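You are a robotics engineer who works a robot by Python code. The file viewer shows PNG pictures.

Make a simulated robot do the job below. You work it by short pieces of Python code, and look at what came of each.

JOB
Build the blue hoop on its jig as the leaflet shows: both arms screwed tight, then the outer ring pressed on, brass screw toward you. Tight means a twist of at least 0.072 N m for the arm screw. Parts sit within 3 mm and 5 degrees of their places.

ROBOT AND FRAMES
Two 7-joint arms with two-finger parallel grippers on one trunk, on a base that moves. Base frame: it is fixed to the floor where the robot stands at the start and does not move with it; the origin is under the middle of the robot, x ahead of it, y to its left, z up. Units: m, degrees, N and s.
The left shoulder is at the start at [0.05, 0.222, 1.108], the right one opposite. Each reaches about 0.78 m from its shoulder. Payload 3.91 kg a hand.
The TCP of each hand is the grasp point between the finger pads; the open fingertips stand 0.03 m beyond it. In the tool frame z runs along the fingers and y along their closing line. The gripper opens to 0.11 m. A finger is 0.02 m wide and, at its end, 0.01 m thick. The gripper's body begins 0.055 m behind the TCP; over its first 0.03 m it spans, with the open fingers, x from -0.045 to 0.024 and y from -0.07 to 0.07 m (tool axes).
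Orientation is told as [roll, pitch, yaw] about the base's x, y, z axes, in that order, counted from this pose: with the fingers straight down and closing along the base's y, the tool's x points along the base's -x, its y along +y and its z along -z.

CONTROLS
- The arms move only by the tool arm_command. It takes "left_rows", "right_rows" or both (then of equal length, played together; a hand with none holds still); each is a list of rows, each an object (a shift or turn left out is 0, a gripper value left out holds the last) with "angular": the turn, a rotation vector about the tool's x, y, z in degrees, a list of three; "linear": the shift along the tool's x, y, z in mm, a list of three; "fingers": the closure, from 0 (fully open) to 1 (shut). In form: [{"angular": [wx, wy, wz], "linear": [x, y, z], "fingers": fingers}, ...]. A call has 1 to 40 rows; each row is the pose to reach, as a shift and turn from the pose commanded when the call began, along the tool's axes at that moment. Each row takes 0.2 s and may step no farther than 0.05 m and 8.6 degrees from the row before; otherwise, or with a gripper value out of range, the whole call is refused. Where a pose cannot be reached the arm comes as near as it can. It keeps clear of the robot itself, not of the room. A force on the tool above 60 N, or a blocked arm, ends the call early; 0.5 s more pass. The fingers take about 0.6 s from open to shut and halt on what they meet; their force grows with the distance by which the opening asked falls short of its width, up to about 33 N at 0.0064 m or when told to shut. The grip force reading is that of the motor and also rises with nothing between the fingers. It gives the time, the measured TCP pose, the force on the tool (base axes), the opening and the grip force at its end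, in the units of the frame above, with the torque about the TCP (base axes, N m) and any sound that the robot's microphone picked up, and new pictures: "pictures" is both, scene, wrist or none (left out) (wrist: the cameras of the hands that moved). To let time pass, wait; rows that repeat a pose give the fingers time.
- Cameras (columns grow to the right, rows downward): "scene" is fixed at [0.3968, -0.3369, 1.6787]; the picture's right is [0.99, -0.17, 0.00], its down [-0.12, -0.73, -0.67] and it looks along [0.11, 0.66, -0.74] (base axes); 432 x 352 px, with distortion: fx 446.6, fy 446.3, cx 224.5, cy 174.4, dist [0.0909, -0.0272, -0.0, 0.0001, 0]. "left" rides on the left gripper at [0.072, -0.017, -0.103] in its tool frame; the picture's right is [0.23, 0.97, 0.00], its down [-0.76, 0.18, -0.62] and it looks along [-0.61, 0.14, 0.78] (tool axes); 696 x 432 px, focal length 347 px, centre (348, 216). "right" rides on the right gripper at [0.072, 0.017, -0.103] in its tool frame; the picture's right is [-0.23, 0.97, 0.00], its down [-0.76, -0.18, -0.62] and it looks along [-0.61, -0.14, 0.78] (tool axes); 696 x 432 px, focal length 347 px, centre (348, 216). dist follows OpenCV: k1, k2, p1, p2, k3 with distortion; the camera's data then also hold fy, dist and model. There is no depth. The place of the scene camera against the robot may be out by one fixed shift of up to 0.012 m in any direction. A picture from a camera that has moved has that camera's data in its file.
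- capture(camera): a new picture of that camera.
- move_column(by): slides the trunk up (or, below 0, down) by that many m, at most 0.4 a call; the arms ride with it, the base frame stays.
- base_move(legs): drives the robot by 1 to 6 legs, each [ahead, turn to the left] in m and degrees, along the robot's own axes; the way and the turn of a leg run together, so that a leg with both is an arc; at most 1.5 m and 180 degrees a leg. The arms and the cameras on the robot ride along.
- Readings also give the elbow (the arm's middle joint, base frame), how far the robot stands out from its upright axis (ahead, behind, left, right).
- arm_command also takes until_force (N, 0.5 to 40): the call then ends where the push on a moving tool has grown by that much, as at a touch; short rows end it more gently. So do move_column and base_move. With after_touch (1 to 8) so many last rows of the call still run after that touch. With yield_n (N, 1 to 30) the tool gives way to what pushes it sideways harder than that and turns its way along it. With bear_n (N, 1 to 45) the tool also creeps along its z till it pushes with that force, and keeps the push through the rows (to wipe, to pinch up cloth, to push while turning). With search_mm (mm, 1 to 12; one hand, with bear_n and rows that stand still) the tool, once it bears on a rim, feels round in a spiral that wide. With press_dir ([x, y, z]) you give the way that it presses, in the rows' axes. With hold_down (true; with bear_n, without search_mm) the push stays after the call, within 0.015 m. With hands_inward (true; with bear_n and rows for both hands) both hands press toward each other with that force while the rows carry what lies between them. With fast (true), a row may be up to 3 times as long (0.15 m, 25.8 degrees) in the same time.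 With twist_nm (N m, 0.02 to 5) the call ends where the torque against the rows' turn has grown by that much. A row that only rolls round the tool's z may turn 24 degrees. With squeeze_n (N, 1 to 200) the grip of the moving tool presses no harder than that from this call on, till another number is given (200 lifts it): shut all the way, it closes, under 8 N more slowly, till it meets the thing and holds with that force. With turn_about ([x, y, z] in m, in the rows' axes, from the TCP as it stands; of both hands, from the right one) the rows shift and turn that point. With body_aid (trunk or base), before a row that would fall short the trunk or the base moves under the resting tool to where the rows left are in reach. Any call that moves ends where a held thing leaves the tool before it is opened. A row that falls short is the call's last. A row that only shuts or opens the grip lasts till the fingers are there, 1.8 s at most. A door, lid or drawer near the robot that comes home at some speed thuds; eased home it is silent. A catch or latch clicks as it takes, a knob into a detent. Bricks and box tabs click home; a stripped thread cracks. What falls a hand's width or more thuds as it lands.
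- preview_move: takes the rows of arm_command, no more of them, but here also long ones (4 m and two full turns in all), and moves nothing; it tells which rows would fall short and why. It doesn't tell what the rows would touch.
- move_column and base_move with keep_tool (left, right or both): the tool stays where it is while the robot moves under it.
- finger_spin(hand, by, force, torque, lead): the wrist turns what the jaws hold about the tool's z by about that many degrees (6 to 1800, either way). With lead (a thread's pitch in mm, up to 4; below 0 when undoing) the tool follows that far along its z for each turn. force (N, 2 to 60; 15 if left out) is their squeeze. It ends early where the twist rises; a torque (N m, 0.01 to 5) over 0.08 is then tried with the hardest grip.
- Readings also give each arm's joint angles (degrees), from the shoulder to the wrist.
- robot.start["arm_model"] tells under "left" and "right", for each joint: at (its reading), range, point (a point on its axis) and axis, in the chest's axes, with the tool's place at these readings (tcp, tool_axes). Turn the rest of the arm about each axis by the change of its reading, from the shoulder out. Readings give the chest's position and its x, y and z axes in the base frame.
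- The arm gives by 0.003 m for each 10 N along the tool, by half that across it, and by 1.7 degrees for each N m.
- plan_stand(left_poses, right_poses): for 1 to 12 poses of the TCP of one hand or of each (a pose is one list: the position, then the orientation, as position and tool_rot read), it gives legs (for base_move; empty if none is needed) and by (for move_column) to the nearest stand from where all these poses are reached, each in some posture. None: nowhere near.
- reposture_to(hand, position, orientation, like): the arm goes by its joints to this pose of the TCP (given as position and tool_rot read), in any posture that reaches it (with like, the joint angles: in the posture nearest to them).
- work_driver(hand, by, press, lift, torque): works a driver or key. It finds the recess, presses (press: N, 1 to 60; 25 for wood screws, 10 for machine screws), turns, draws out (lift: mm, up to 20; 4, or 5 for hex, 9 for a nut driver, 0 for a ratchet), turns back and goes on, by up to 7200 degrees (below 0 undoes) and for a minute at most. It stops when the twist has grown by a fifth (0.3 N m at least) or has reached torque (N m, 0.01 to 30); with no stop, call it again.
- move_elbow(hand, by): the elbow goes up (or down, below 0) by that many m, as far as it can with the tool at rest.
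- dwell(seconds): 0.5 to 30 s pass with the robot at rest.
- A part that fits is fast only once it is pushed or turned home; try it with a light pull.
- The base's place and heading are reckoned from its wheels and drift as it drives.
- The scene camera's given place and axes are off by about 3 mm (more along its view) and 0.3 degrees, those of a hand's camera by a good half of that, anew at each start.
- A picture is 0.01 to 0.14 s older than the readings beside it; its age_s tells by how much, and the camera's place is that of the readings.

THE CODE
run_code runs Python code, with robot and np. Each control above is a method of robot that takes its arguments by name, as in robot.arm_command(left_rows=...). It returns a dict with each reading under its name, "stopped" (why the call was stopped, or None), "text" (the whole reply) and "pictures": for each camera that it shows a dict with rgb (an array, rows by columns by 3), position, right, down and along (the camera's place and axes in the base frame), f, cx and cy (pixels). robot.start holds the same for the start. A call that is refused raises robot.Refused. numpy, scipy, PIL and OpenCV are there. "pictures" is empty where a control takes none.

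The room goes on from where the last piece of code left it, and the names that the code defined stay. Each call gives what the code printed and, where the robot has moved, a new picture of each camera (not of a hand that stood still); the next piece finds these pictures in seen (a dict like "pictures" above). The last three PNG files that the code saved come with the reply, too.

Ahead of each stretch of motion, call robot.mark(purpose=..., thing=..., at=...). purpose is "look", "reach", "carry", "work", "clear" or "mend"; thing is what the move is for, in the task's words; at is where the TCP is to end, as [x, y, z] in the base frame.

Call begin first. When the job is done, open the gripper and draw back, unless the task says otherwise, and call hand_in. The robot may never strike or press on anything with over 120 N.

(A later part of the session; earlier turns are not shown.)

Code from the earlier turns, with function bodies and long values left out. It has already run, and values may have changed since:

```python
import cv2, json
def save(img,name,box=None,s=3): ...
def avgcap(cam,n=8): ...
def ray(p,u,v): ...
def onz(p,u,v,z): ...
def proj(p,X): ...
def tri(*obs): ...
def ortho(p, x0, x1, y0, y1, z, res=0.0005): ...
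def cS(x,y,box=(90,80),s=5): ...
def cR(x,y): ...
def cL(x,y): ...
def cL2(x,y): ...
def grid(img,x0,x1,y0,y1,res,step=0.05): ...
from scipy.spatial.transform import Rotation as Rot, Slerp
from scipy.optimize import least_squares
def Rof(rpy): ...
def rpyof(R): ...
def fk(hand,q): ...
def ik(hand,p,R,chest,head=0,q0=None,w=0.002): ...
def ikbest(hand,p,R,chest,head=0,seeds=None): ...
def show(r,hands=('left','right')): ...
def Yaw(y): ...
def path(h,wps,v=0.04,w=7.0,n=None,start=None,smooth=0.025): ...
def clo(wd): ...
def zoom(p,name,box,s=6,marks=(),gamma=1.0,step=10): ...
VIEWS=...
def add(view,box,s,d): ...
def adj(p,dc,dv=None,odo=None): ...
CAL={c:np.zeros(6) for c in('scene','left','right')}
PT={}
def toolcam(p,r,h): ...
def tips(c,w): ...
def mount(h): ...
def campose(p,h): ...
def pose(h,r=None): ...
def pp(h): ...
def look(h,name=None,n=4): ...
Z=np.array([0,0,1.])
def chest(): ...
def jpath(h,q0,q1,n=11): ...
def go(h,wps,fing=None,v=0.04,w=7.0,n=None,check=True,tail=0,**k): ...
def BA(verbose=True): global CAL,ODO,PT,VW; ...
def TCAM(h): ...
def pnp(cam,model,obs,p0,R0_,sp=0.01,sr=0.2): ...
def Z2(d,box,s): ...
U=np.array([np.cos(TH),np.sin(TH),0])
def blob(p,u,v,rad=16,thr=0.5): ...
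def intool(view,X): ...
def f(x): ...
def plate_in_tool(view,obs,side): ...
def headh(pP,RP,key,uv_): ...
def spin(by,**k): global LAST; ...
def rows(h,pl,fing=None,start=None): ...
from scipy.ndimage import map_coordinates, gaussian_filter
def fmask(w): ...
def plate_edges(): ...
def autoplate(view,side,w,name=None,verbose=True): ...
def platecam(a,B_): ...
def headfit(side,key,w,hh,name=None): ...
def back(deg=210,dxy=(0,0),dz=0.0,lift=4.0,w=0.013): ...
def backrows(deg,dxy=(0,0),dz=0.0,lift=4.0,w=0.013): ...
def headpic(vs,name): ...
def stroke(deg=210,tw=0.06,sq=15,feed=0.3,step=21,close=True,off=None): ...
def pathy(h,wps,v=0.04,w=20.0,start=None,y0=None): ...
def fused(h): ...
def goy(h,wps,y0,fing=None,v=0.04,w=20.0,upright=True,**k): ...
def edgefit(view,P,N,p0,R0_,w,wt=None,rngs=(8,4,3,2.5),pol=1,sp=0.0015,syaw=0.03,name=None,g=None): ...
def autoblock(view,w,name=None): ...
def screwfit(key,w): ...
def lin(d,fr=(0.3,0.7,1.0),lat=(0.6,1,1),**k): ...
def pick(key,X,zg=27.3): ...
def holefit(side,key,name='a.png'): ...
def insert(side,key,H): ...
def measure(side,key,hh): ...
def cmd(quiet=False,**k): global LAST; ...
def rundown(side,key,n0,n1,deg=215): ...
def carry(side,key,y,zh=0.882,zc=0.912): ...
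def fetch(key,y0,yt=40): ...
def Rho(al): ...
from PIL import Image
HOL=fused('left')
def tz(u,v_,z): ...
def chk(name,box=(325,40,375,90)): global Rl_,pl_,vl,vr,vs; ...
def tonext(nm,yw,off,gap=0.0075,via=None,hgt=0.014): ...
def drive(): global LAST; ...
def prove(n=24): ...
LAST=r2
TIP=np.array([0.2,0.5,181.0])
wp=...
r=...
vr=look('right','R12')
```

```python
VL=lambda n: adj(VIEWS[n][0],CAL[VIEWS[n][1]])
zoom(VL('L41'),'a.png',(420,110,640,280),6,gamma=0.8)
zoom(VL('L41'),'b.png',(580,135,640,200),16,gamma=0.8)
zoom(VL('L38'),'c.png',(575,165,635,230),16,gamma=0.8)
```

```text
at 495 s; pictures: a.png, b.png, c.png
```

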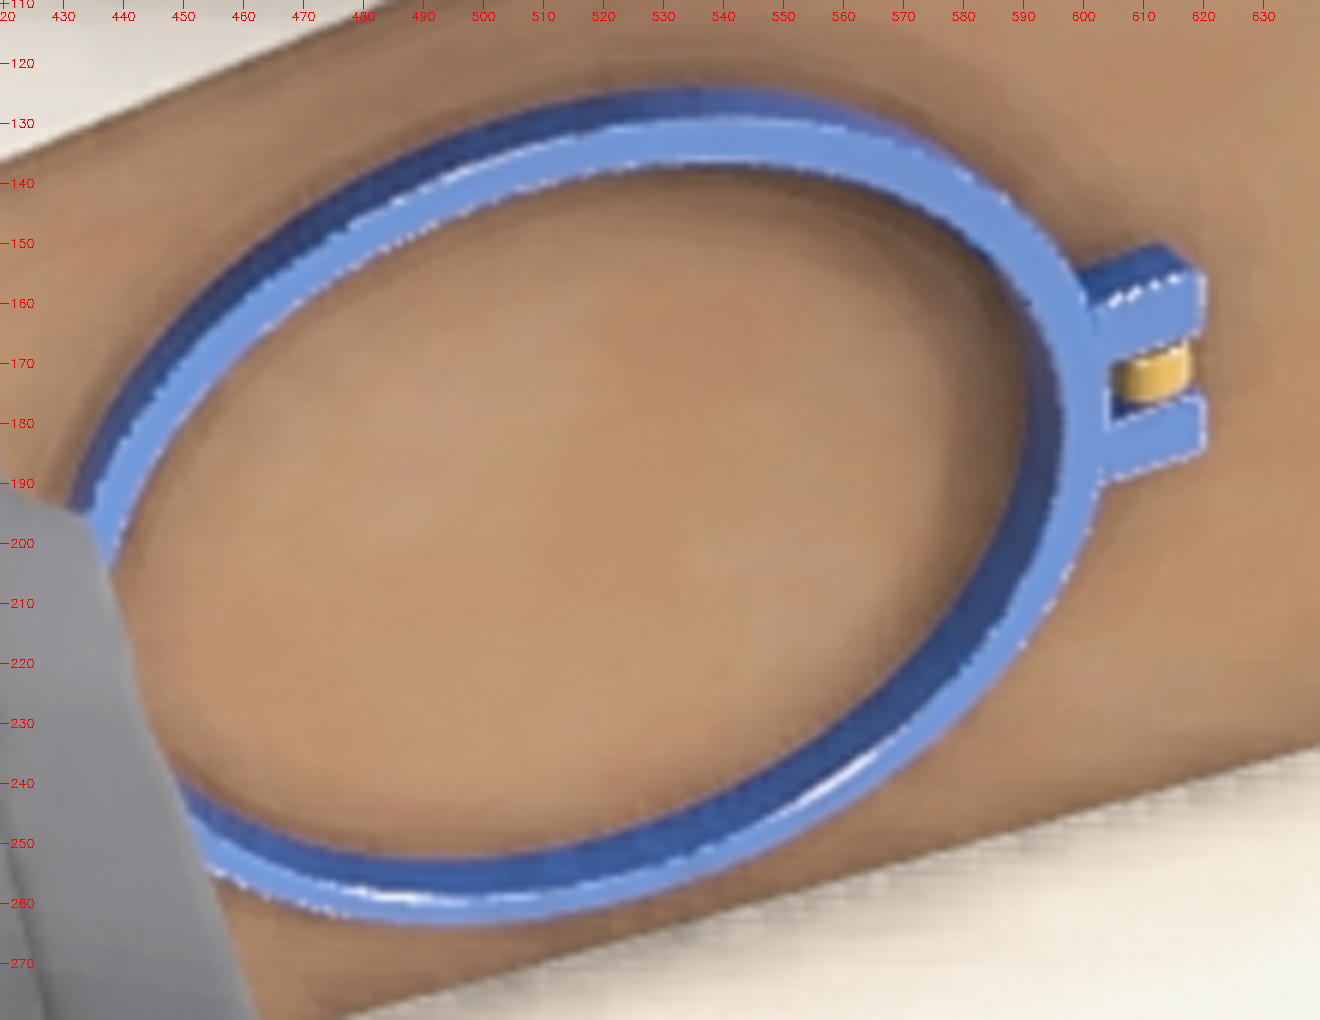

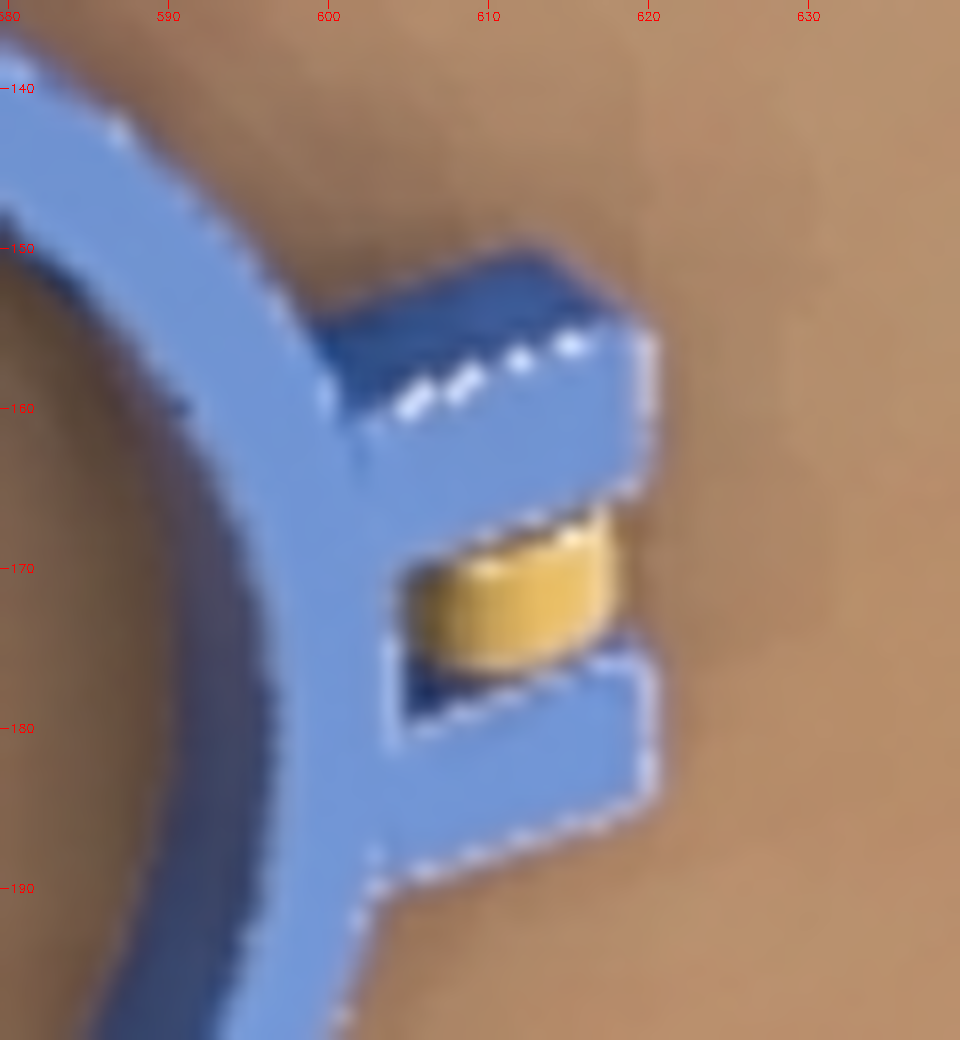

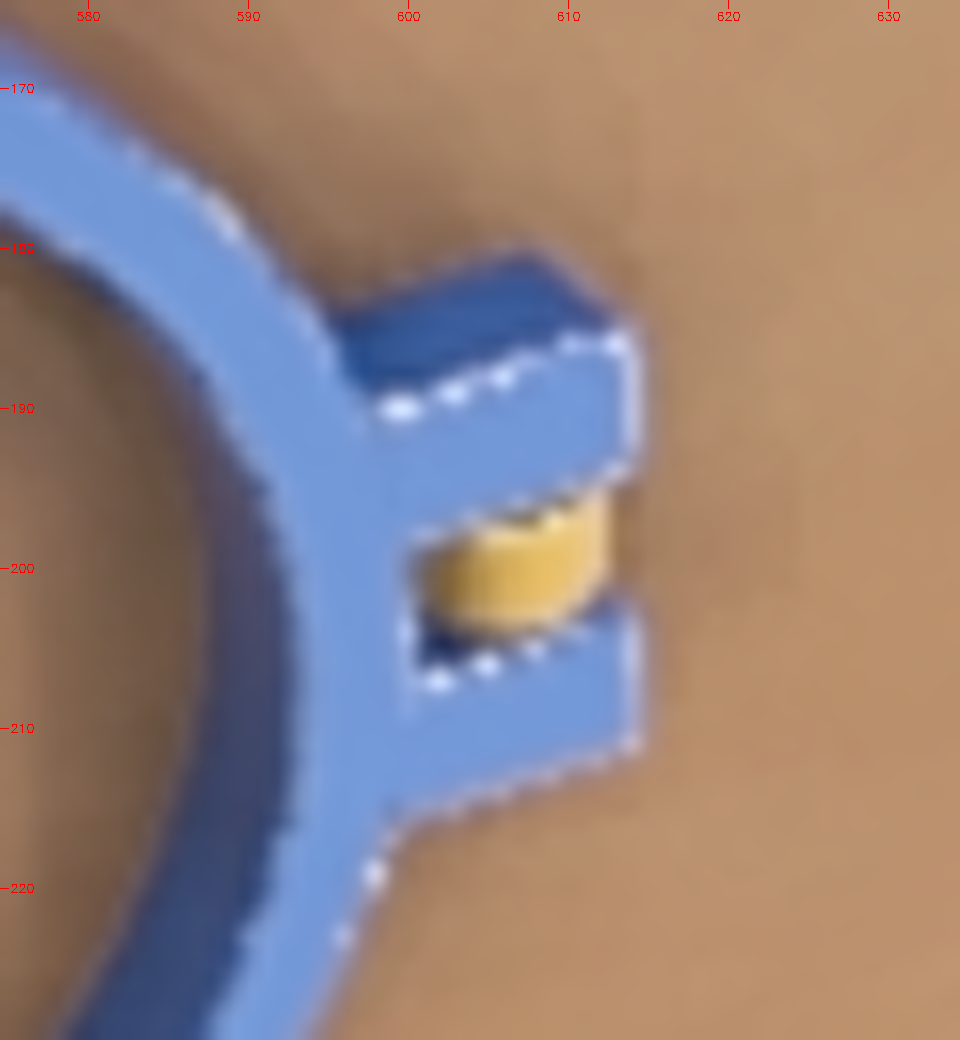

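```python
def blueness(view):
    a=view['rgb'].astype(float);a=gaussian_filter(a,(0.5,0.5,0))
    return (a[...,2]-a[...,0])
def ringpts(cam,c,Rr,ri,ro,h,ang):
    """c: centre of the top face, Rr: ring axes (z up). returns silhouette points (ring frame) and outward signs"""
    o=Rr.T@(np.array(cam['position'])-c);out=[]
    for t in ang:
        n=np.array([np.cos(t),np.sin(t),0]);s=n@o
        out.append((t,1,0 if s<ro else 1))   # outer: near side shows bottom edge
        out.append((t,0,1 if s<ri else 0))   # inner: far side shows bottom edge
    return np.array(out)
def ringX(S,c,Rr,ri,ro,h):
    r=np.where(S[:,1]==1,ro,ri)
    P=np.stack([r*np.cos(S[:,0]),r*np.sin(S[:,0]),-h*S[:,2]],1);return P@Rr.T+c
def ringedges(view,g,S,c,Rr,ri,ro,h,rng,thr=25):
    X=ringX(S,c,Rr,ri,ro,h);uv=proj(view,X)
    S2=S.copy();S2[:,0]+=0.01;tg=proj(view,ringX(S2,c,Rr,ri,ro,h))-uv;tg/=np.linalg.norm(tg,axis=1)[:,None]
    n2=proj(view,ringX(S,c,Rr,ri-0.001,ro+0.001,h))-uv;n2-=tg*(n2*tg).sum(1)[:,None];n2/=np.linalg.norm(n2,axis=1)[:,None]
    ts=np.arange(-rng,rng+.01,0.125)
    def prof(o):
        q=uv[:,None]+n2[:,None]*(ts+o)[None,:,None]
        return sum(map_coordinates(g,[q[...,1]+tg[:,None,1]*k,q[...,0]+tg[:,None,0]*k],order=1,mode='nearest') for k in(-1,0,1))/3
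    d=prof(-0.8)-prof(0.8);j=d.argmax(1);H,W=g.shape
    ok=(d.max(1)>thr)&(j>0)&(j<len(ts)-1)&(uv[:,0]>4)&(uv[:,0]<W-5)&(uv[:,1]>4)&(uv[:,1]<H-5)
    return ok,uv+n2*ts[j][:,None],n2
def fitring(views,x0,ang,sig,rngs=(9,6,4,3),sv=0.0008):
    """x0: cx,cy,ztop,ri,ro,h"""
    x=np.r_[x0,np.zeros(3*len(views))];G=[blueness(v) for v in views];I=np.eye(3)
    for rng in rngs:
        D=[]
        for i,v in enumerate(views):
            c=x[:3]+x[6+3*i:9+3*i];S=ringpts(v,c,I,*x[3:6],ang)
            ok,tg,n2=ringedges(v,G[i],S,c,I,*x[3:6],rng if 'dist' not in v else max(rng/2,2));D.append((S[ok],tg[ok],n2[ok]))
        def res(x):
            return [((proj(v,ringX(S,x[:3]+x[6+3*i:9+3*i],I,*x[3:6]))-tg)*n2).sum(1) for i,(v,(S,tg,n2)) in enumerate(zip(views,D))]
        def f(x):
            e=np.concatenate(res(x));return np.r_[np.sign(e)*np.sqrt(2*np.log1p((e/0.5)**2))*0.4,x[6:]/sv,(x[:6]-x0)/sig]
        x=least_squares(f,x,x_scale=1e-3).x
    print('fit',np.round(x[:6]*1000,2),[ (len(e),round(float(np.median(np.abs(e))),2)) for e in res(x)]);print(np.round(x[6:].reshape(-1,3)*1000,1).tolist())
    return x,D
vsn=adj(avgcap('scene',4),CAL['scene'])
ang=np.radians(np.arange(0,360,3.0));angO=ang[np.abs((np.degrees(ang)-110+180)%360-180)>16]
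vws=[VL(n) for n in ['L37','L38','L40','L41','L42','L45','L30']]+[vsn]
for v in vws[:2]:
    print(onz(v,*proj(v,[0.615,0.56,0.83]),0.83))
xo,D=fitring(vws,np.array([0.617,0.56,0.831,0.078,0.086,0.011]),angO,0.02,rngs=(14,9,6,4,3))
zoom(vws[3],'a.png',(420,110,640,280),5,marks=list(D[3][1]))
angI=ang[(np.abs((np.degrees(ang)-111.7+90)%180-90)>28)]
vwi=[VL(n) for n in ['L35','L36','L39','L44','L45','L46','L42']]+[vsn]
xi,D=fitring(vwi,np.array([0.4196,0.4948,0.857,0.071,0.078,0.02]),angI,0.02,rngs=(9,6,4,3))
zoom(vwi[1],'b.png',(360,0,600,210),5,marks=list(D[1][1]))
```

```text
[0.615 0.56  0.83 ]
[0.615 0.56  0.83 ]
fit [628.13 565.38 832.9   78.6   85.82  11.01] [(151, 0.12), (188, 0.12), (157, 0.12), (190, 0.12), (193, 0.12), (131, 0.12), (189, 0.12), (77, 0.13)]
[[0.5, -0.0, 0.0], [-0.4, -0.2, -0.9], [-0.4, 0.3, 0.2], [0.2, -0.5, 0.6], [-0.6, -0.7, -0.8], [0.1, -0.5, -0.4], [-0.2, 1.3, 0.6], [0.8, 0.3, 0.7]]
fit [418.83 494.44 851.27  71.93  78.18  16.65] [(97, 0.14), (95, 0.12), (86, 0.13), (88, 0.13), (81, 0.13), (93, 0.21), (67, 0.12), (154, 0.25)]
[[0.1, -0.1, -0.0], [0.2, -0.8, -0.8], [0.2, -0.5, -0.2], [-0.5, -0.2, -0.4], [-0.3, -0.0, 0.2], [1.0, 1.1, 0.6], [-0.8, -0.2, -0.2], [0.3, 0.8, 0.7]]
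at 495 s; pictures: a.png, b.png
```

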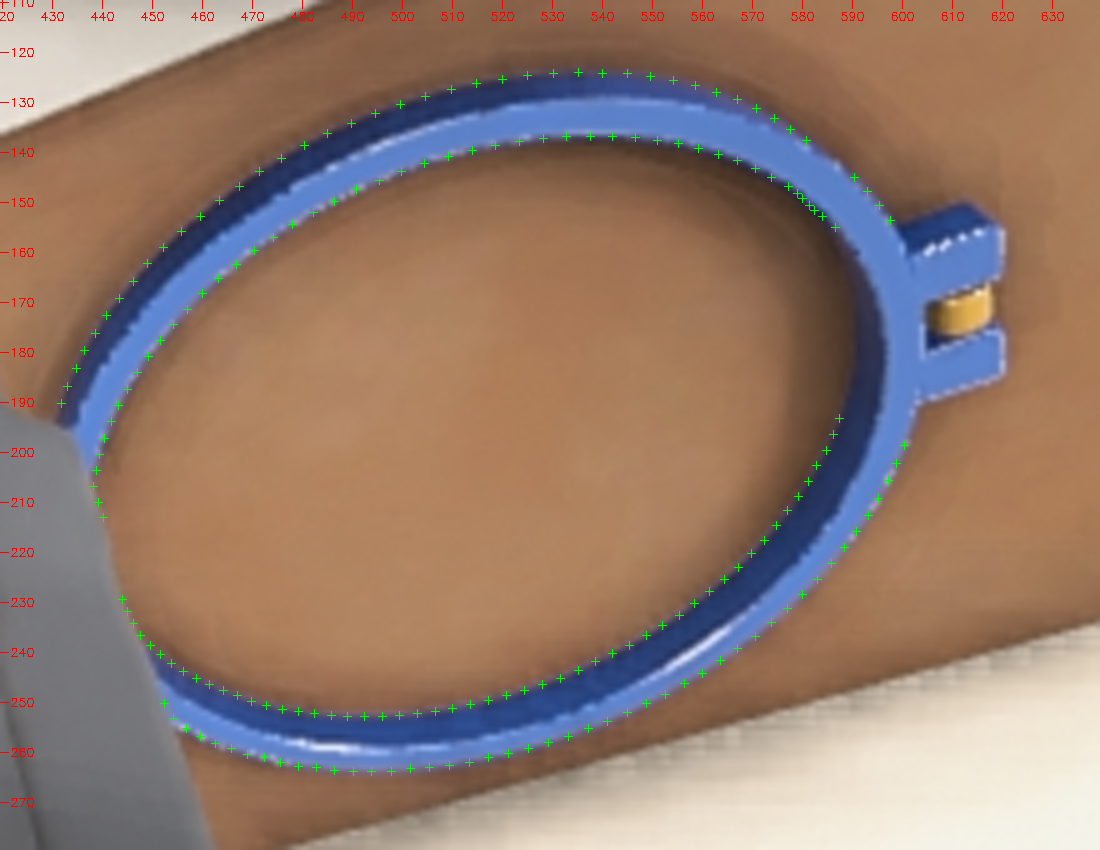

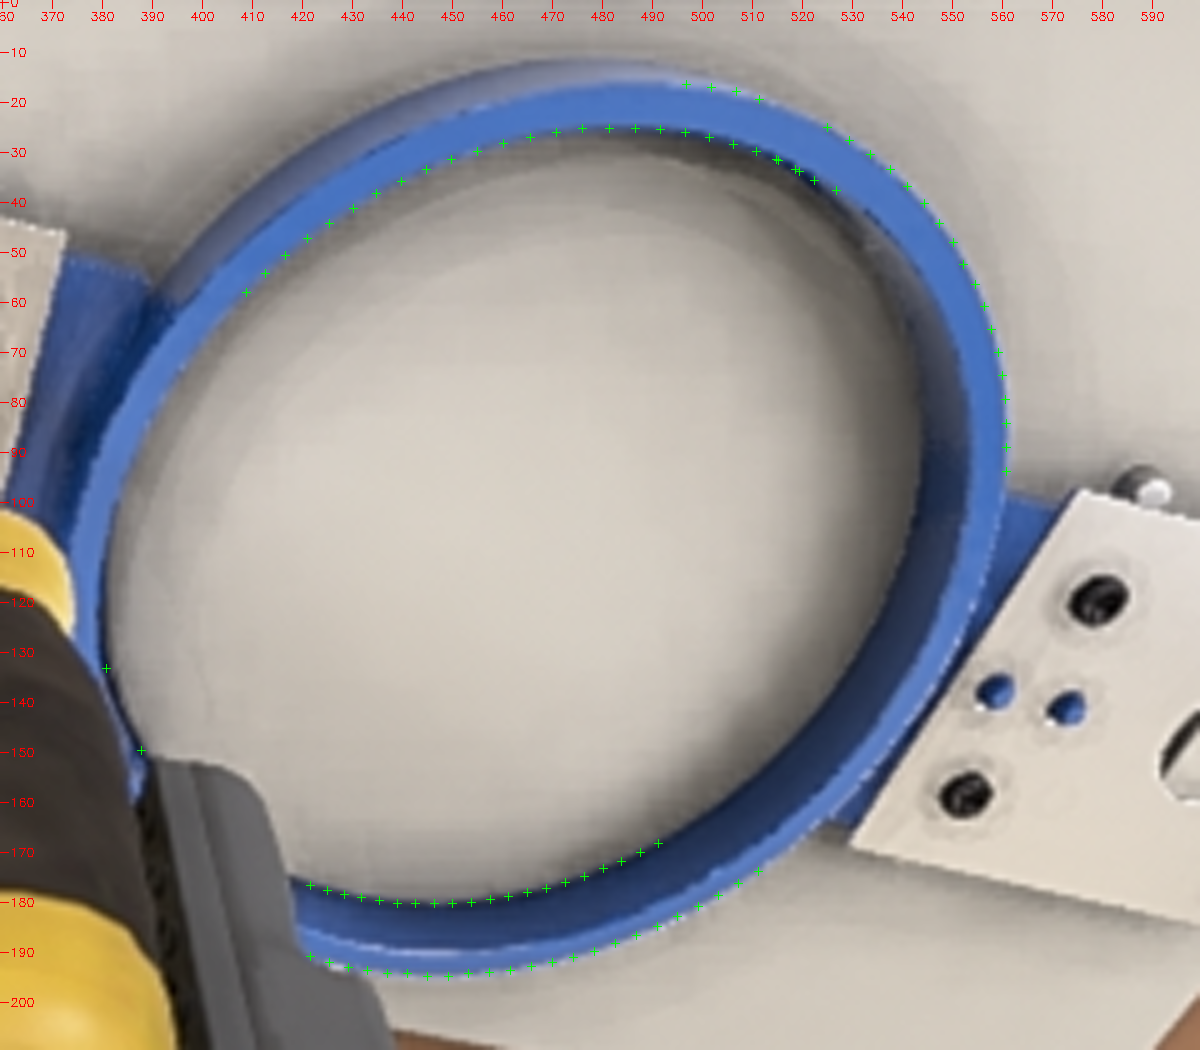

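```python
CO=xo[:3].copy();CI=xi[:3].copy()
for n,dv,pts in [('L41',xo[15:18],[(602,160.8),(620.3,154.3),(620.3,165),(620.5,174.8),(620.5,184.7),(603,190.7)]),('L38',xo[9:12],[(598,189.3),(614.3,184.5),(614.3,194),(614.5,202.3),(614.5,211.8),(599.3,216.2)])]:
    v=VL(n);P=np.array([onz(v,u,w_,CO[2]+dv[2])-CO-dv for u,w_ in pts])
    m=(P[1]+P[4])/2;az=np.arctan2(m[1],m[0]);e1=np.array([np.cos(az),np.sin(az),0]);e2=np.cross(Z,e1)
    print(n,np.degrees(az),np.round(np.c_[P@e1,P@e2]*1000,1).tolist())
AZ=np.degrees(az)
print('hoop axis',np.degrees(np.arctan2(*((PT['hLn']+PT['hLf']-PT['hRn']-PT['hRf'])[[1,0]]))))
ch=np.array(LAST['chest position']);q0=np.array(LAST['left_joint angles'])
for nm,p,yw in [('pick',CO+0.098*e1+[0,0,0.021],AZ-180),('hover',CO+0.098*e1+[0,0,0.08],AZ-180),('place',CI-0.098*U+[0,0,0.021],21.7),('hov',CI-0.098*U+[0,0,0.06],21.7)]:
    q,e,a,el=ik('left',p,Yaw(yw),ch,1.4,q0,w=0.01);print(nm,np.round(p,3),np.round(q),round(e*1000,1),round(a,1),np.round(el,2))
v=VL('L41');print('table far edge U',[onz(v,u,w_,0.822)@U for u,w_ in [(500,272),(630,237)]],'ring U',CO@U)
```

```text
L41 112.5205982980836 [[84.3, 18.6], [99.7, 18.7], [99.5, 6.1], [99.5, -6.0], [99.3, -18.7], [83.6, -19.0]]
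L38 112.51227055166785 [[84.2, 20.5], [99.3, 19.5], [99.1, 6.5], [99.2, -5.4], [99.0, -19.5], [84.0, -18.7]]
hoop axis 111.71406780035491
pick [0.591 0.656 0.854] [ 66.  58. -72.  41.  84. -79. -87.] 0.0 0.0 [0.33 0.54 1.1 ]
hover [0.591 0.656 0.913] [ 76.  63. -79.  48.  87. -84. -84.] 0.0 0.0 [0.32 0.55 1.13]
place [0.328 0.458 0.872] [ 23. 110. -64. 138.  72. -50.  60.] 0.0 0.0 [0.15 0.58 1.25]
hov [0.328 0.458 0.911] [ 36. 115. -67. 141.  81. -57.  54.] 0.0 0.0 [0.11 0.57 1.26]
table far edge U [np.float64(0.9029684667886323), np.float64(0.9053404604188846)] ring U 0.7926615773243035
at 495 s; pictures: none, as the robot has not moved
```

```python
RC=0.0965
e1=np.array([np.cos(np.radians(112.5)),np.sin(np.radians(112.5)),0])
PK=CO+RC*e1;PK[2]=0.822+0.002+0.030
PLc=CI-RC*U;PLc[2]=0.8395+0.032
stL=fused('left')
seq=[(stL[0]+[0,0,0.07],Yaw(-20)),(np.array([0.54,0.25,1.12]),Yaw(-35)),(np.array([0.575,0.58,0.97]),Yaw(-62)),(PK+[0,0,0.06],Yaw(-67.5)),(PK,Yaw(-67.5)),(PK+[0,0,0.06],Yaw(-67.5)),((PK+PLc)/2+[0,0,0.06],Yaw(-23)),(PLc+[0,0,0.035],Yaw(21.7)),(PLc,Yaw(21.7)),(PLc+[0,0,0.05],Yaw(21.7))]
print(robot.preview_move(left_rows=rows('left',seq,start=stL))['text'])
```

```text
every row is in reach
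at 495 s; pictures: scene
```

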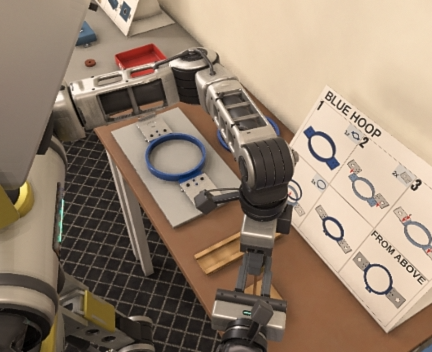

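```python
robot.mark(purpose="reach",thing="outer ring",at=[float(x) for x in PK])
wp=[(stL[0]+[0,0,0.068],Yaw(-20)),(np.array([0.525,0.14,1.135]),Yaw(-25)),(np.array([0.525,0.36,1.07]),Yaw(-45)),(np.array([0.575,0.61,0.95]),Yaw(-64)),(PK+[0,0,0.03],Yaw(-67.5))]
r=go('left',wp,fing=clo(0.056),v=0.038,pictures='none')
vl=look('left','L48');pl_,Rl_=fused('left')
zoom(vl,'a.png',(230,40,480,290),4,gamma=0.8)
```

```text
t 499.6 stopped None
left p [0.5875, 0.6524, 0.8828] rot [-0.3, 0.4, -67.7] F [0.2, 0.2, -0.5] T [-0.01, 0.03, 0.01] w 0.0557 gf 0.0 q [77.1, 62.0, -89.7, 46.5, 93.0, -78.1, -84.7]
left pose [0.588  0.6531 0.8845] [ -0.32   0.35 -67.6 ]
   err mm [-3.2 -1.5  0.5] deg [ 0.2   0.43 -0.1 ]
at 500 s; pictures: scene, left, a.png
```

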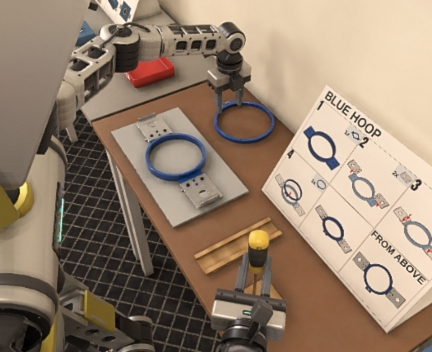

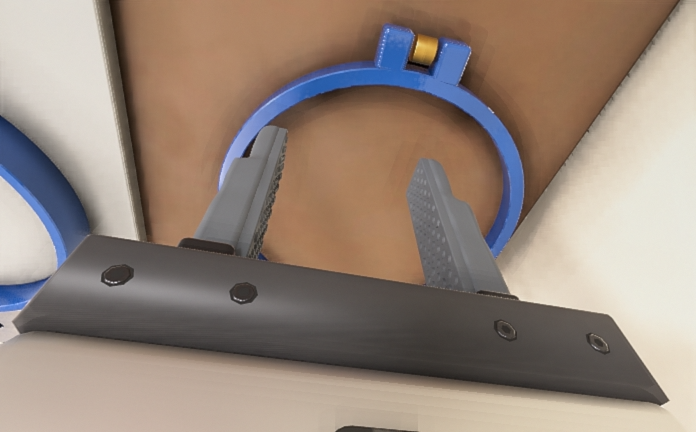

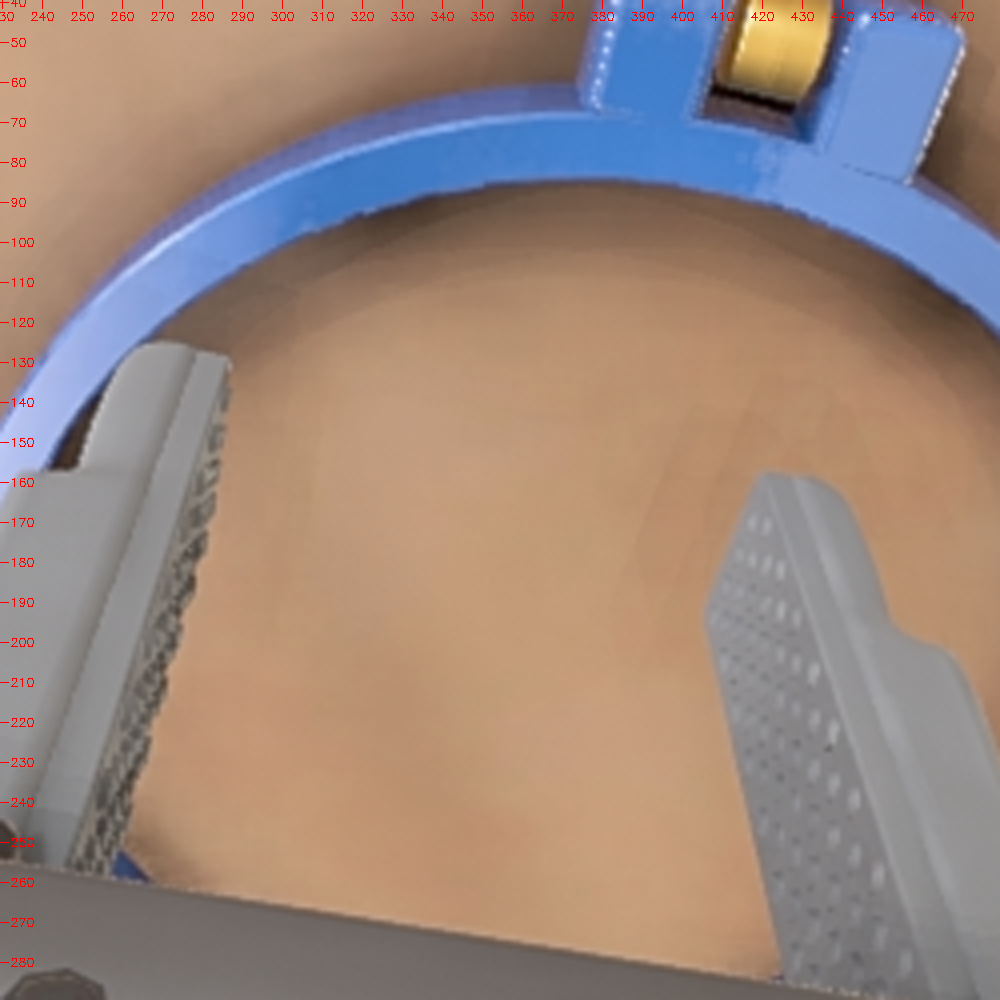

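```python
print(LAST['text'])
vs=adj(avgcap('scene',4),CAL['scene']);vr=look('right','R13')
a=np.concatenate([cv2.resize(v['rgb'][70:230,120:320],None,fx=3.5,fy=3.5,interpolation=cv2.INTER_CUBIC) for v in (vsn,vs)],1);Image.fromarray(a).save('b.png')
print(np.round([p for p,R in path('left',wp,v=0.038,start=stL)][-7:],3))
zoom(vl,'a.png',(360,10,490,110),9,gamma=0.8)
print(onz(vl,388,26,0.8329),onz(vl,470,44,0.8329),onz(vs,245,121,0.8329))
```

```text
t: 499.6
left_position: [0.5875, 0.6524, 0.8828]
left_tool_rot: [-0.3, 0.4, -67.7]
left_force: [0.2, 0.2, -0.5]
left_wrist_torque: [-0.01, 0.03, 0.01]
left_width: 0.0557
left_gripper_force: 0.0
left_joint angles: [77.1, 62.0, -89.7, 46.5, 93.0, -78.1, -84.7]
left_elbow: [0.3242, 0.5512, 1.1312]
right_position: [0.523, 0.0405, 1.0017]
right_tool_rot: [-5.8, 87.5, -116.0]
right_force: [-0.2, 0.2, 0.0]
right_wrist_torque: [-0.01, 0.03, -0.04]
right_width: 0.0266
right_gripper_force: 33.4
right_joint angles: [68.1, 58.6, -99.9, 123.1, -112.4, -14.4, -3.3]
right_elbow: [0.3544, -0.3916, 1.1028]
left joints allow a turn about the tool's z of: [80.0, -250.0]
trunk travel left (down, up): [-0.412, 0.071]
robot x, y, heading: [0.1332, 0.0744, 1.4]
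stands out: [0.529, 0.293, 0.661, 0.528]
chest position: [0.1336, 0.0714, 1.1682]
chest axes: [[0.9998, 0.0215, 0.0], [-0.0215, 0.9998, 0.0], [0.0, 0.0, 1.0]]
[[0.549 0.52  1.008]
 [0.558 0.551 0.992]
 [0.566 0.579 0.974]
 [0.574 0.605 0.954]
 [0.58  0.627 0.93 ]
 [0.588 0.646 0.9  ]
 [0.591 0.655 0.884]]
[0.5711 0.7027 0.8329] [0.6027 0.7171 0.8329] [0.6295 0.6117 0.8329]
at 500 s; pictures: b.png, a.png
```

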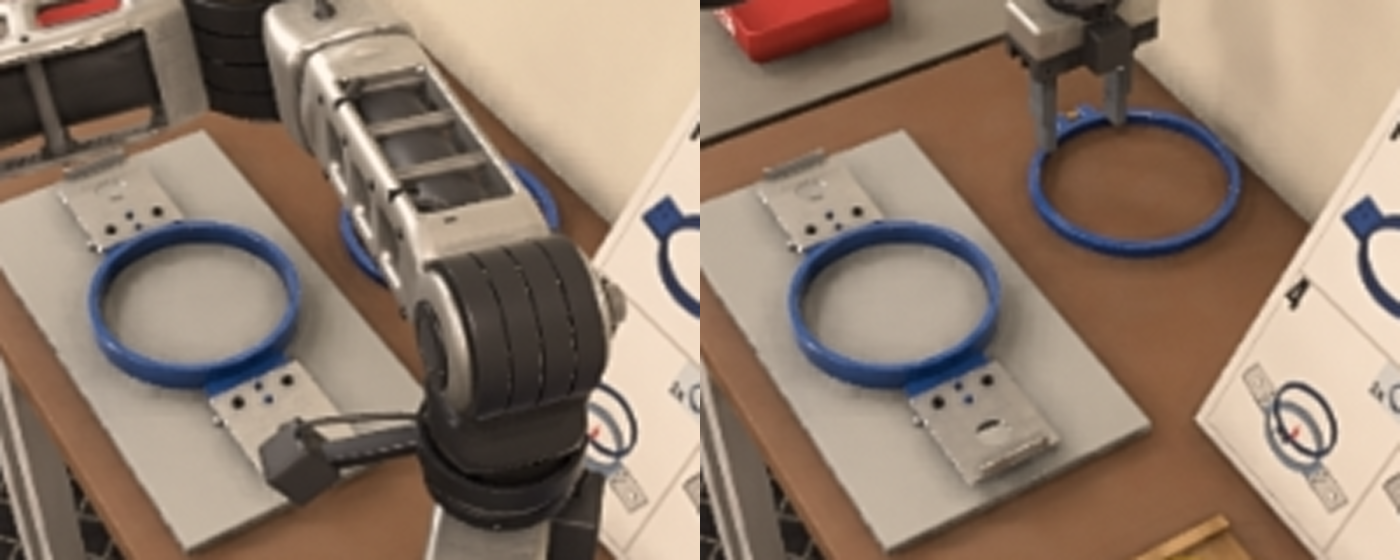

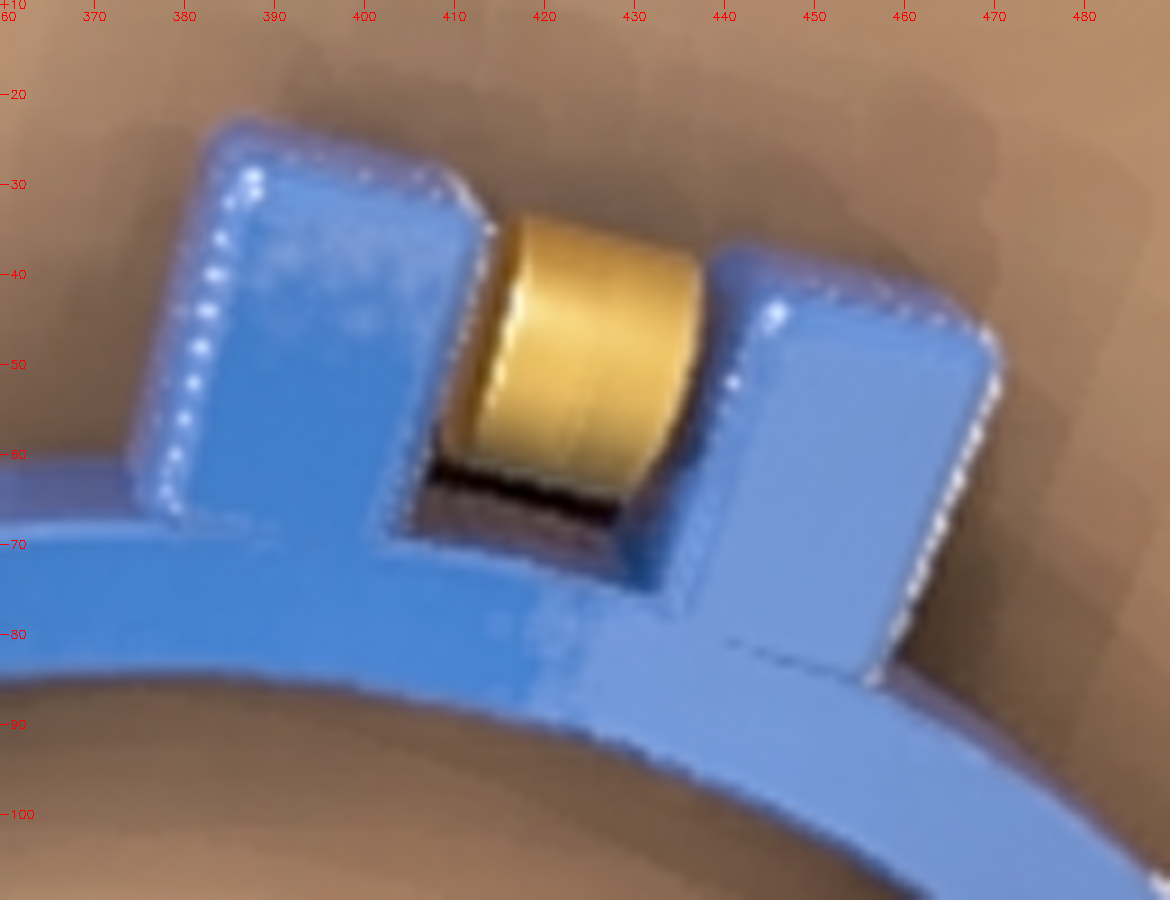

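```python
c0=np.array([0.625,0.618,0.8329])
angO=ang[np.abs((np.degrees(ang)-113+180)%360-180)>18]
sig=np.array([0.02,0.02,0.001,0.0001,0.0001,0.0001])
xo2,D=fitring([vl,vs],np.r_[c0,xo[3:6]],angO,sig,rngs=(20,14,9,6,4,3))
zoom(vl,'a.png',(200,10,540,280),3,marks=list(D[0][1]))
CO=xo2[:3]+xo2[6:9]
P=np.array([onz(vl,u,w_,CO[2])-CO for u,w_ in [(377.5,67),(385.5,25.5),(414.5,31),(444,39.5),(472.5,46),(457,85)]])
m=(P[0]+P[1]+P[4]+P[5]);az=np.arctan2(m[1],m[0]);e1=np.array([np.cos(az),np.sin(az),0]);e2=np.cross(Z,e1)
print(np.degrees(az),np.round(np.c_[P@e1,P@e2]*1000,1).tolist())
PK=CO+RC*e1;PK[2]=CO[2]-0.011+0.002+0.030;YK=np.degrees(az)-180
print('PK',PK,'U',PK@U,'in tool',Rl_.T@(PK-pl_)*1000)
print('wall foot U',[onz(vl,u,w_,0.822)@U for u,w_ in [(530,218),(600,118),(660,28)]])
stL=fused('left')
seq=[(PK+[0,0,0.025],Yaw(YK)),(PK,Yaw(YK)),(PK+[0,0,0.06],Yaw(YK)),((PK+PLc)/2+[0,0,0.06],Yaw(-23)),(PLc+[0,0,0.035],Yaw(21.7)),(PLc,Yaw(21.7))]
print(robot.preview_move(left_rows=rows('left',seq,start=stL))['text'])
q,e,a,el=ik('left',PK,Yaw(YK),np.array(LAST['chest position']),1.4,np.array(LAST['left_joint angles']),w=0.01);print(np.round(q),e,a,el)
```

```text
fit [626.59 617.93 833.14  78.6   85.81  11.  ] [(94, 0.25), (199, 0.13)]
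[[-0.1, -0.4, -0.3], [0.1, 0.4, 0.5]]
112.91965085748267 [[84.0, 17.8], [99.9, 18.9], [100.6, 6.9], [100.2, -5.9], [100.4, -18.3], [84.3, -18.4]]
PK [0.5889 0.7064 0.8538] U 0.8083522958133675 in tool [49.0324 21.6637 29.9893]
wall foot U [np.float64(0.9083626928796603), np.float64(0.9071332211421658), np.float64(0.9051187030317474)]
left hand would fall short: row 1, 2, 3 (row 1: the arm is stretched; short by 0.007 m and 0.0 degrees; another posture of the arm reaches the last pose; with body_aid the robot looks for a place from which the rows are in reach)
[  71.   46.  -65.    8.   77.  -78. -108.] 0.0041652974044009815 1.1037373352467503 [0.3838 0.5015 1.1053]
at 500 s; pictures: scene, a.png
```

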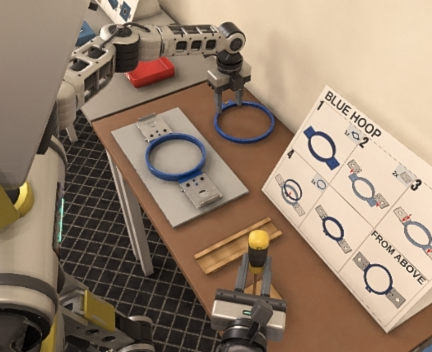

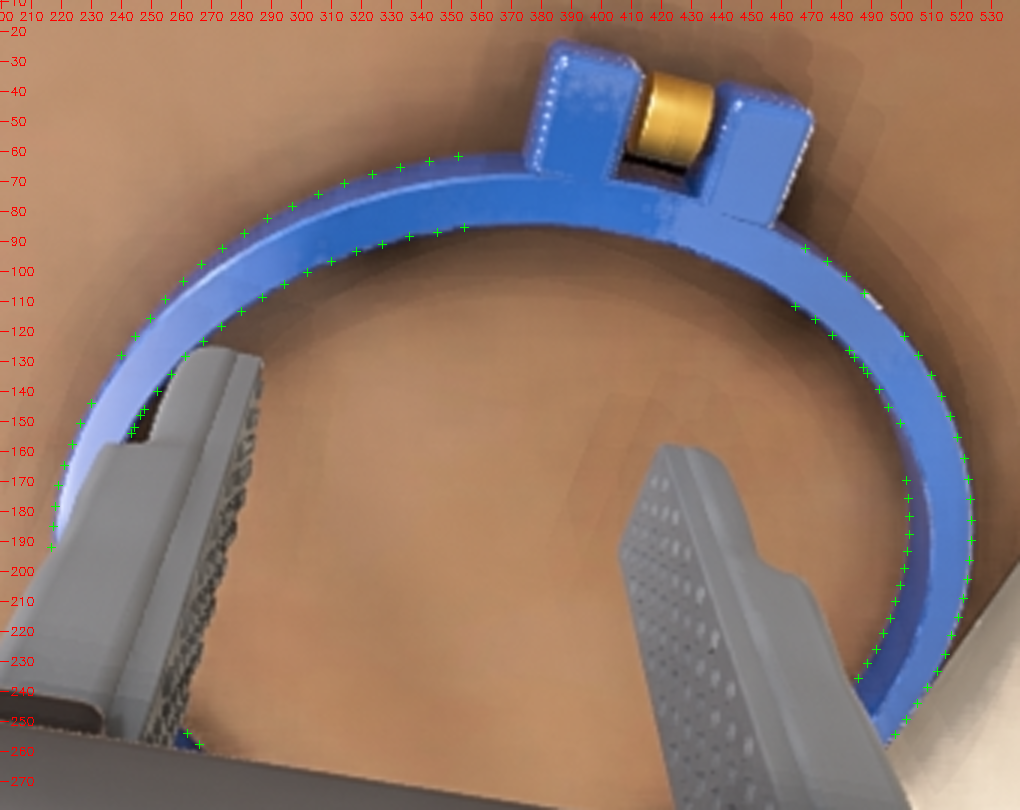

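```python
def Rlean(yw,th): return Yaw(yw)@Rot.from_rotvec([0,np.radians(th),0]).as_matrix()
ch=np.array(LAST['chest position']);q0=np.array(LAST['left_joint angles'])
def grasp(c,azd,th):
    e=np.array([np.cos(np.radians(azd)),np.sin(np.radians(azd)),0]);R=Rlean(azd-180,th)
    corner=c+e*(0.0837+0.0018+0.009*np.tan(np.radians(th)))+Z*(-0.011+0.0012)
    return corner-R@[-0.0105,0,0.030],R
AZ=np.degrees(az)
for th in (8,12,16,20):
    p,R=grasp(CO,AZ,th);p2,R2=grasp(CI,201.7,th)
    q,e,a,el=ik('left',p,R,ch,1.4,q0,w=0.01);qq,ee,aa,_=ik('left',p2,R2,ch,1.4,q0,w=0.01)
    seq=[(p+[0,0,0.025],R),(p,R),(p+[0,0,0.06],R),(p2+[0,0,0.035],R2),(p2,R2)]
    print(th,np.round(p,4),np.round(R[:,2],2),np.round(q),round(e*1000,1),np.round(qq),robot.preview_move(left_rows=rows('left',seq,start=stL))['text'][:90])
```

```text
8 [0.5903 0.7032 0.8542] [-0.05  0.13 -0.99] [ 69.  48. -65.  18.  69. -78. -99.] 0.0 [ 18. 107. -55. 133.  85. -58.  52.] every row is in reach
12 [0.5909 0.7018 0.8545] [-0.08  0.19 -0.98] [ 68.  50. -70.  25.  69. -78. -93.] 0.0 [ 15. 105. -50. 130.  90. -61.  49.] every row is in reach
16 [0.5915 0.7003 0.8548] [-0.11  0.25 -0.96] [ 68.  51. -73.  29.  67. -78. -88.] 0.0 [ 10. 103. -45. 127.  94. -65.  47.] every row is in reach
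20 [0.592  0.6989 0.8548] [-0.13  0.32 -0.94] [ 68.  51. -75.  32.  64. -79. -84.] 0.0 [  5. 101. -38. 123.  97. -69.  44.] every row is in reach
at 500 s; pictures: scene
```

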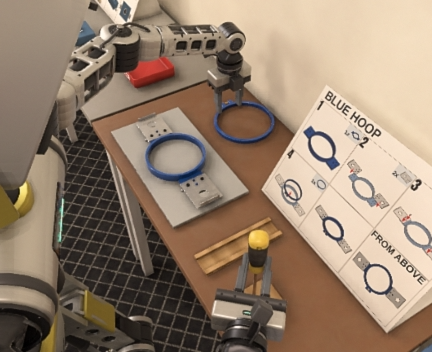

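```python
TH=14
PK,RK=grasp(CO,AZ,TH)
robot.mark(purpose="reach",thing="outer ring's lugs",at=[float(x) for x in PK])
r=go('left',[(PK+[0,0,0.028]-0.008*e1,Rlean(AZ-180,11)),(PK+[0,0,0.016],RK)],v=0.018,w=4,pictures='none')
vl=look('left','L49');pl_,Rl_=fused('left')
def lugpts(c,azd,Rr=np.eye(3)):
    e=np.array([np.cos(np.radians(azd)),np.sin(np.radians(azd)),0]);f=np.cross(Z,e)
    return np.array([c+Rr@(e*a+f*b) for a,b in [(0.084,0.0185),(0.1,0.0185),(0.1,0.0063),(0.1,-0.0063),(0.1,-0.0185),(0.084,-0.0185)]])
x1,D=fitring([vl],np.r_[CO,xo[3:6]],angO,np.array([0.005,0.005,0.002,0.0001,0.0001,0.0001]),rngs=(12,9,6,4,3),sv=1e-5)
zoom(vl,'a.png',(200,60,540,290),4,marks=list(D[0][1])+list(proj(vl,lugpts(x1[:3],AZ))))
```

```text
t 501.0 stopped None
left p [0.5911, 0.704, 0.8701] rot [0.1, 13.6, -66.7] F [-0.4, -0.4, 0.0] T [0.01, 0.02, -0.02] w 0.0557 gf 0.1 q [76.3, 52.2, -92.7, 28.0, 83.9, -75.9, -89.4]
left pose [0.591  0.7045 0.8708] [  0.15  13.84 -66.62]
   err mm [-0.2  3.4  0.1] deg [-0.09 -0.2   0.42]
fit [621.53 614.25 832.17  78.59  85.82  11.01] [(12, 0.77)]
[[-0.0, -0.0, -0.0]]
at 501 s; pictures: scene, left, a.png
```

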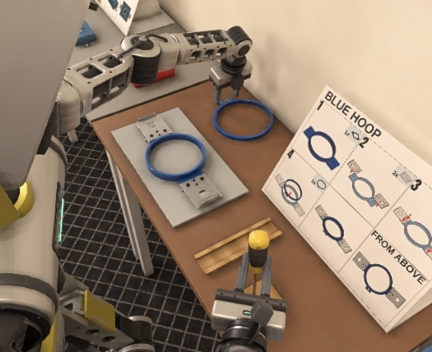

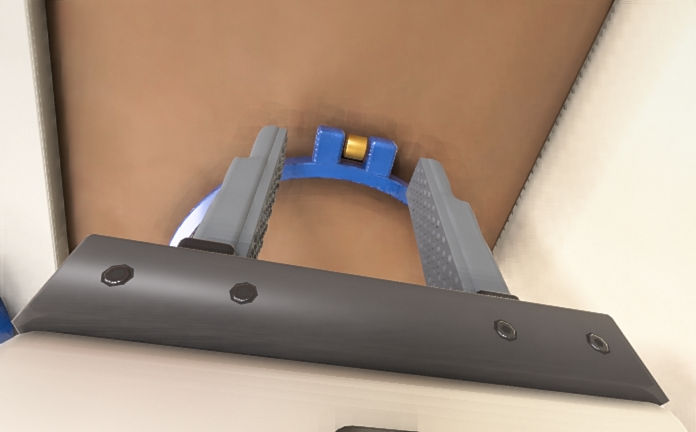

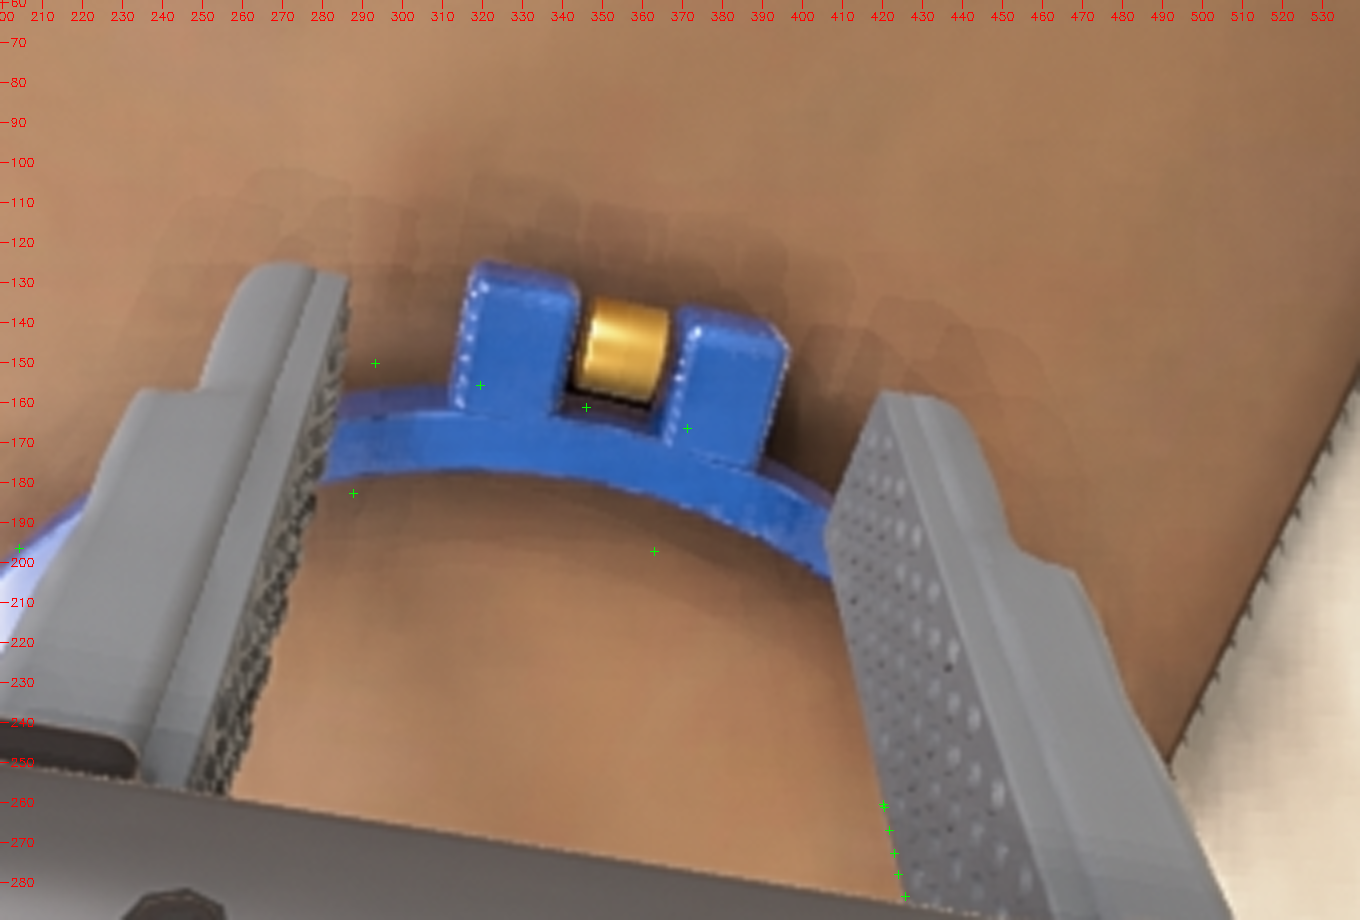

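```python
px=np.array([(313.5,162),(319,128),(345,133),(370,138.5),(398,144.5),(389,177)])
M=lugpts(CO,AZ);print(np.round(proj(vl,M),1).tolist())
def f(x): return np.r_[(proj(vl,M+x)-px).ravel(),x[2]/0.002]
x=least_squares(f,np.zeros(3),x_scale=1e-3).x;print(x*1000,np.round(f(x),1))
pc,Rc=campose(VIEWS['L49'][0],'left')
d=(PK+x-pc);print('to go, tool mm',Rc.T@d*1000,'base',d*1000)
vs=adj(avgcap('scene',4),CAL['scene'])
x1,D=fitring([vs],np.r_[CO,xo[3:6]],angO,np.array([0.005,0.005,0.0005,0.0001,0.0001,0.0001]),rngs=(9,6,4,3),sv=1e-5)
```

```text
[[300.4, 183.5], [306.4, 151.0], [332.6, 156.5], [359.0, 162.1], [384.0, 167.3], [375.4, 198.1]]
[-1.2106 11.9178 -1.1035] [-1.2 -0.6 -0.2 -0.6  0.4  0.3  2.2  0.7 -0.4  0.3 -0.8  0.  -0.6]
to go, tool mm [ 3.8372  2.3608 18.7157] base [ -1.0412   8.4845 -17.2483]
fit [626.31 629.77 832.95  78.58  85.84  11.01] [(216, 0.12)]
[[-0.0, 0.0, 0.0]]
at 501 s; pictures: none, as the robot has not moved
```

```python
r=robot.dwell(seconds=1.0);LAST=r
vl2=look('left','L50');vs=adj(avgcap('scene',4),CAL['scene'])
x2,D=fitring([vs],np.r_[x1[:3],xo[3:6]],angO,np.array([0.005,0.005,0.0005,0.0001,0.0001,0.0001]),rngs=(9,6,4,3),sv=1e-5)
zoom(vl2,'a.png',(260,90,440,220),6,marks=list(px))
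print(r['left_force'],r['left_mean force'])
```

```text
fit [626.3  629.81 832.95  78.58  85.84  11.01] [(216, 0.12)]
[[-0.0, 0.0, -0.0]]
[-0.1, -0.2, -0.3] [-0.15, 0.06, 0.09]
at 502 s; pictures: scene, a.png
```

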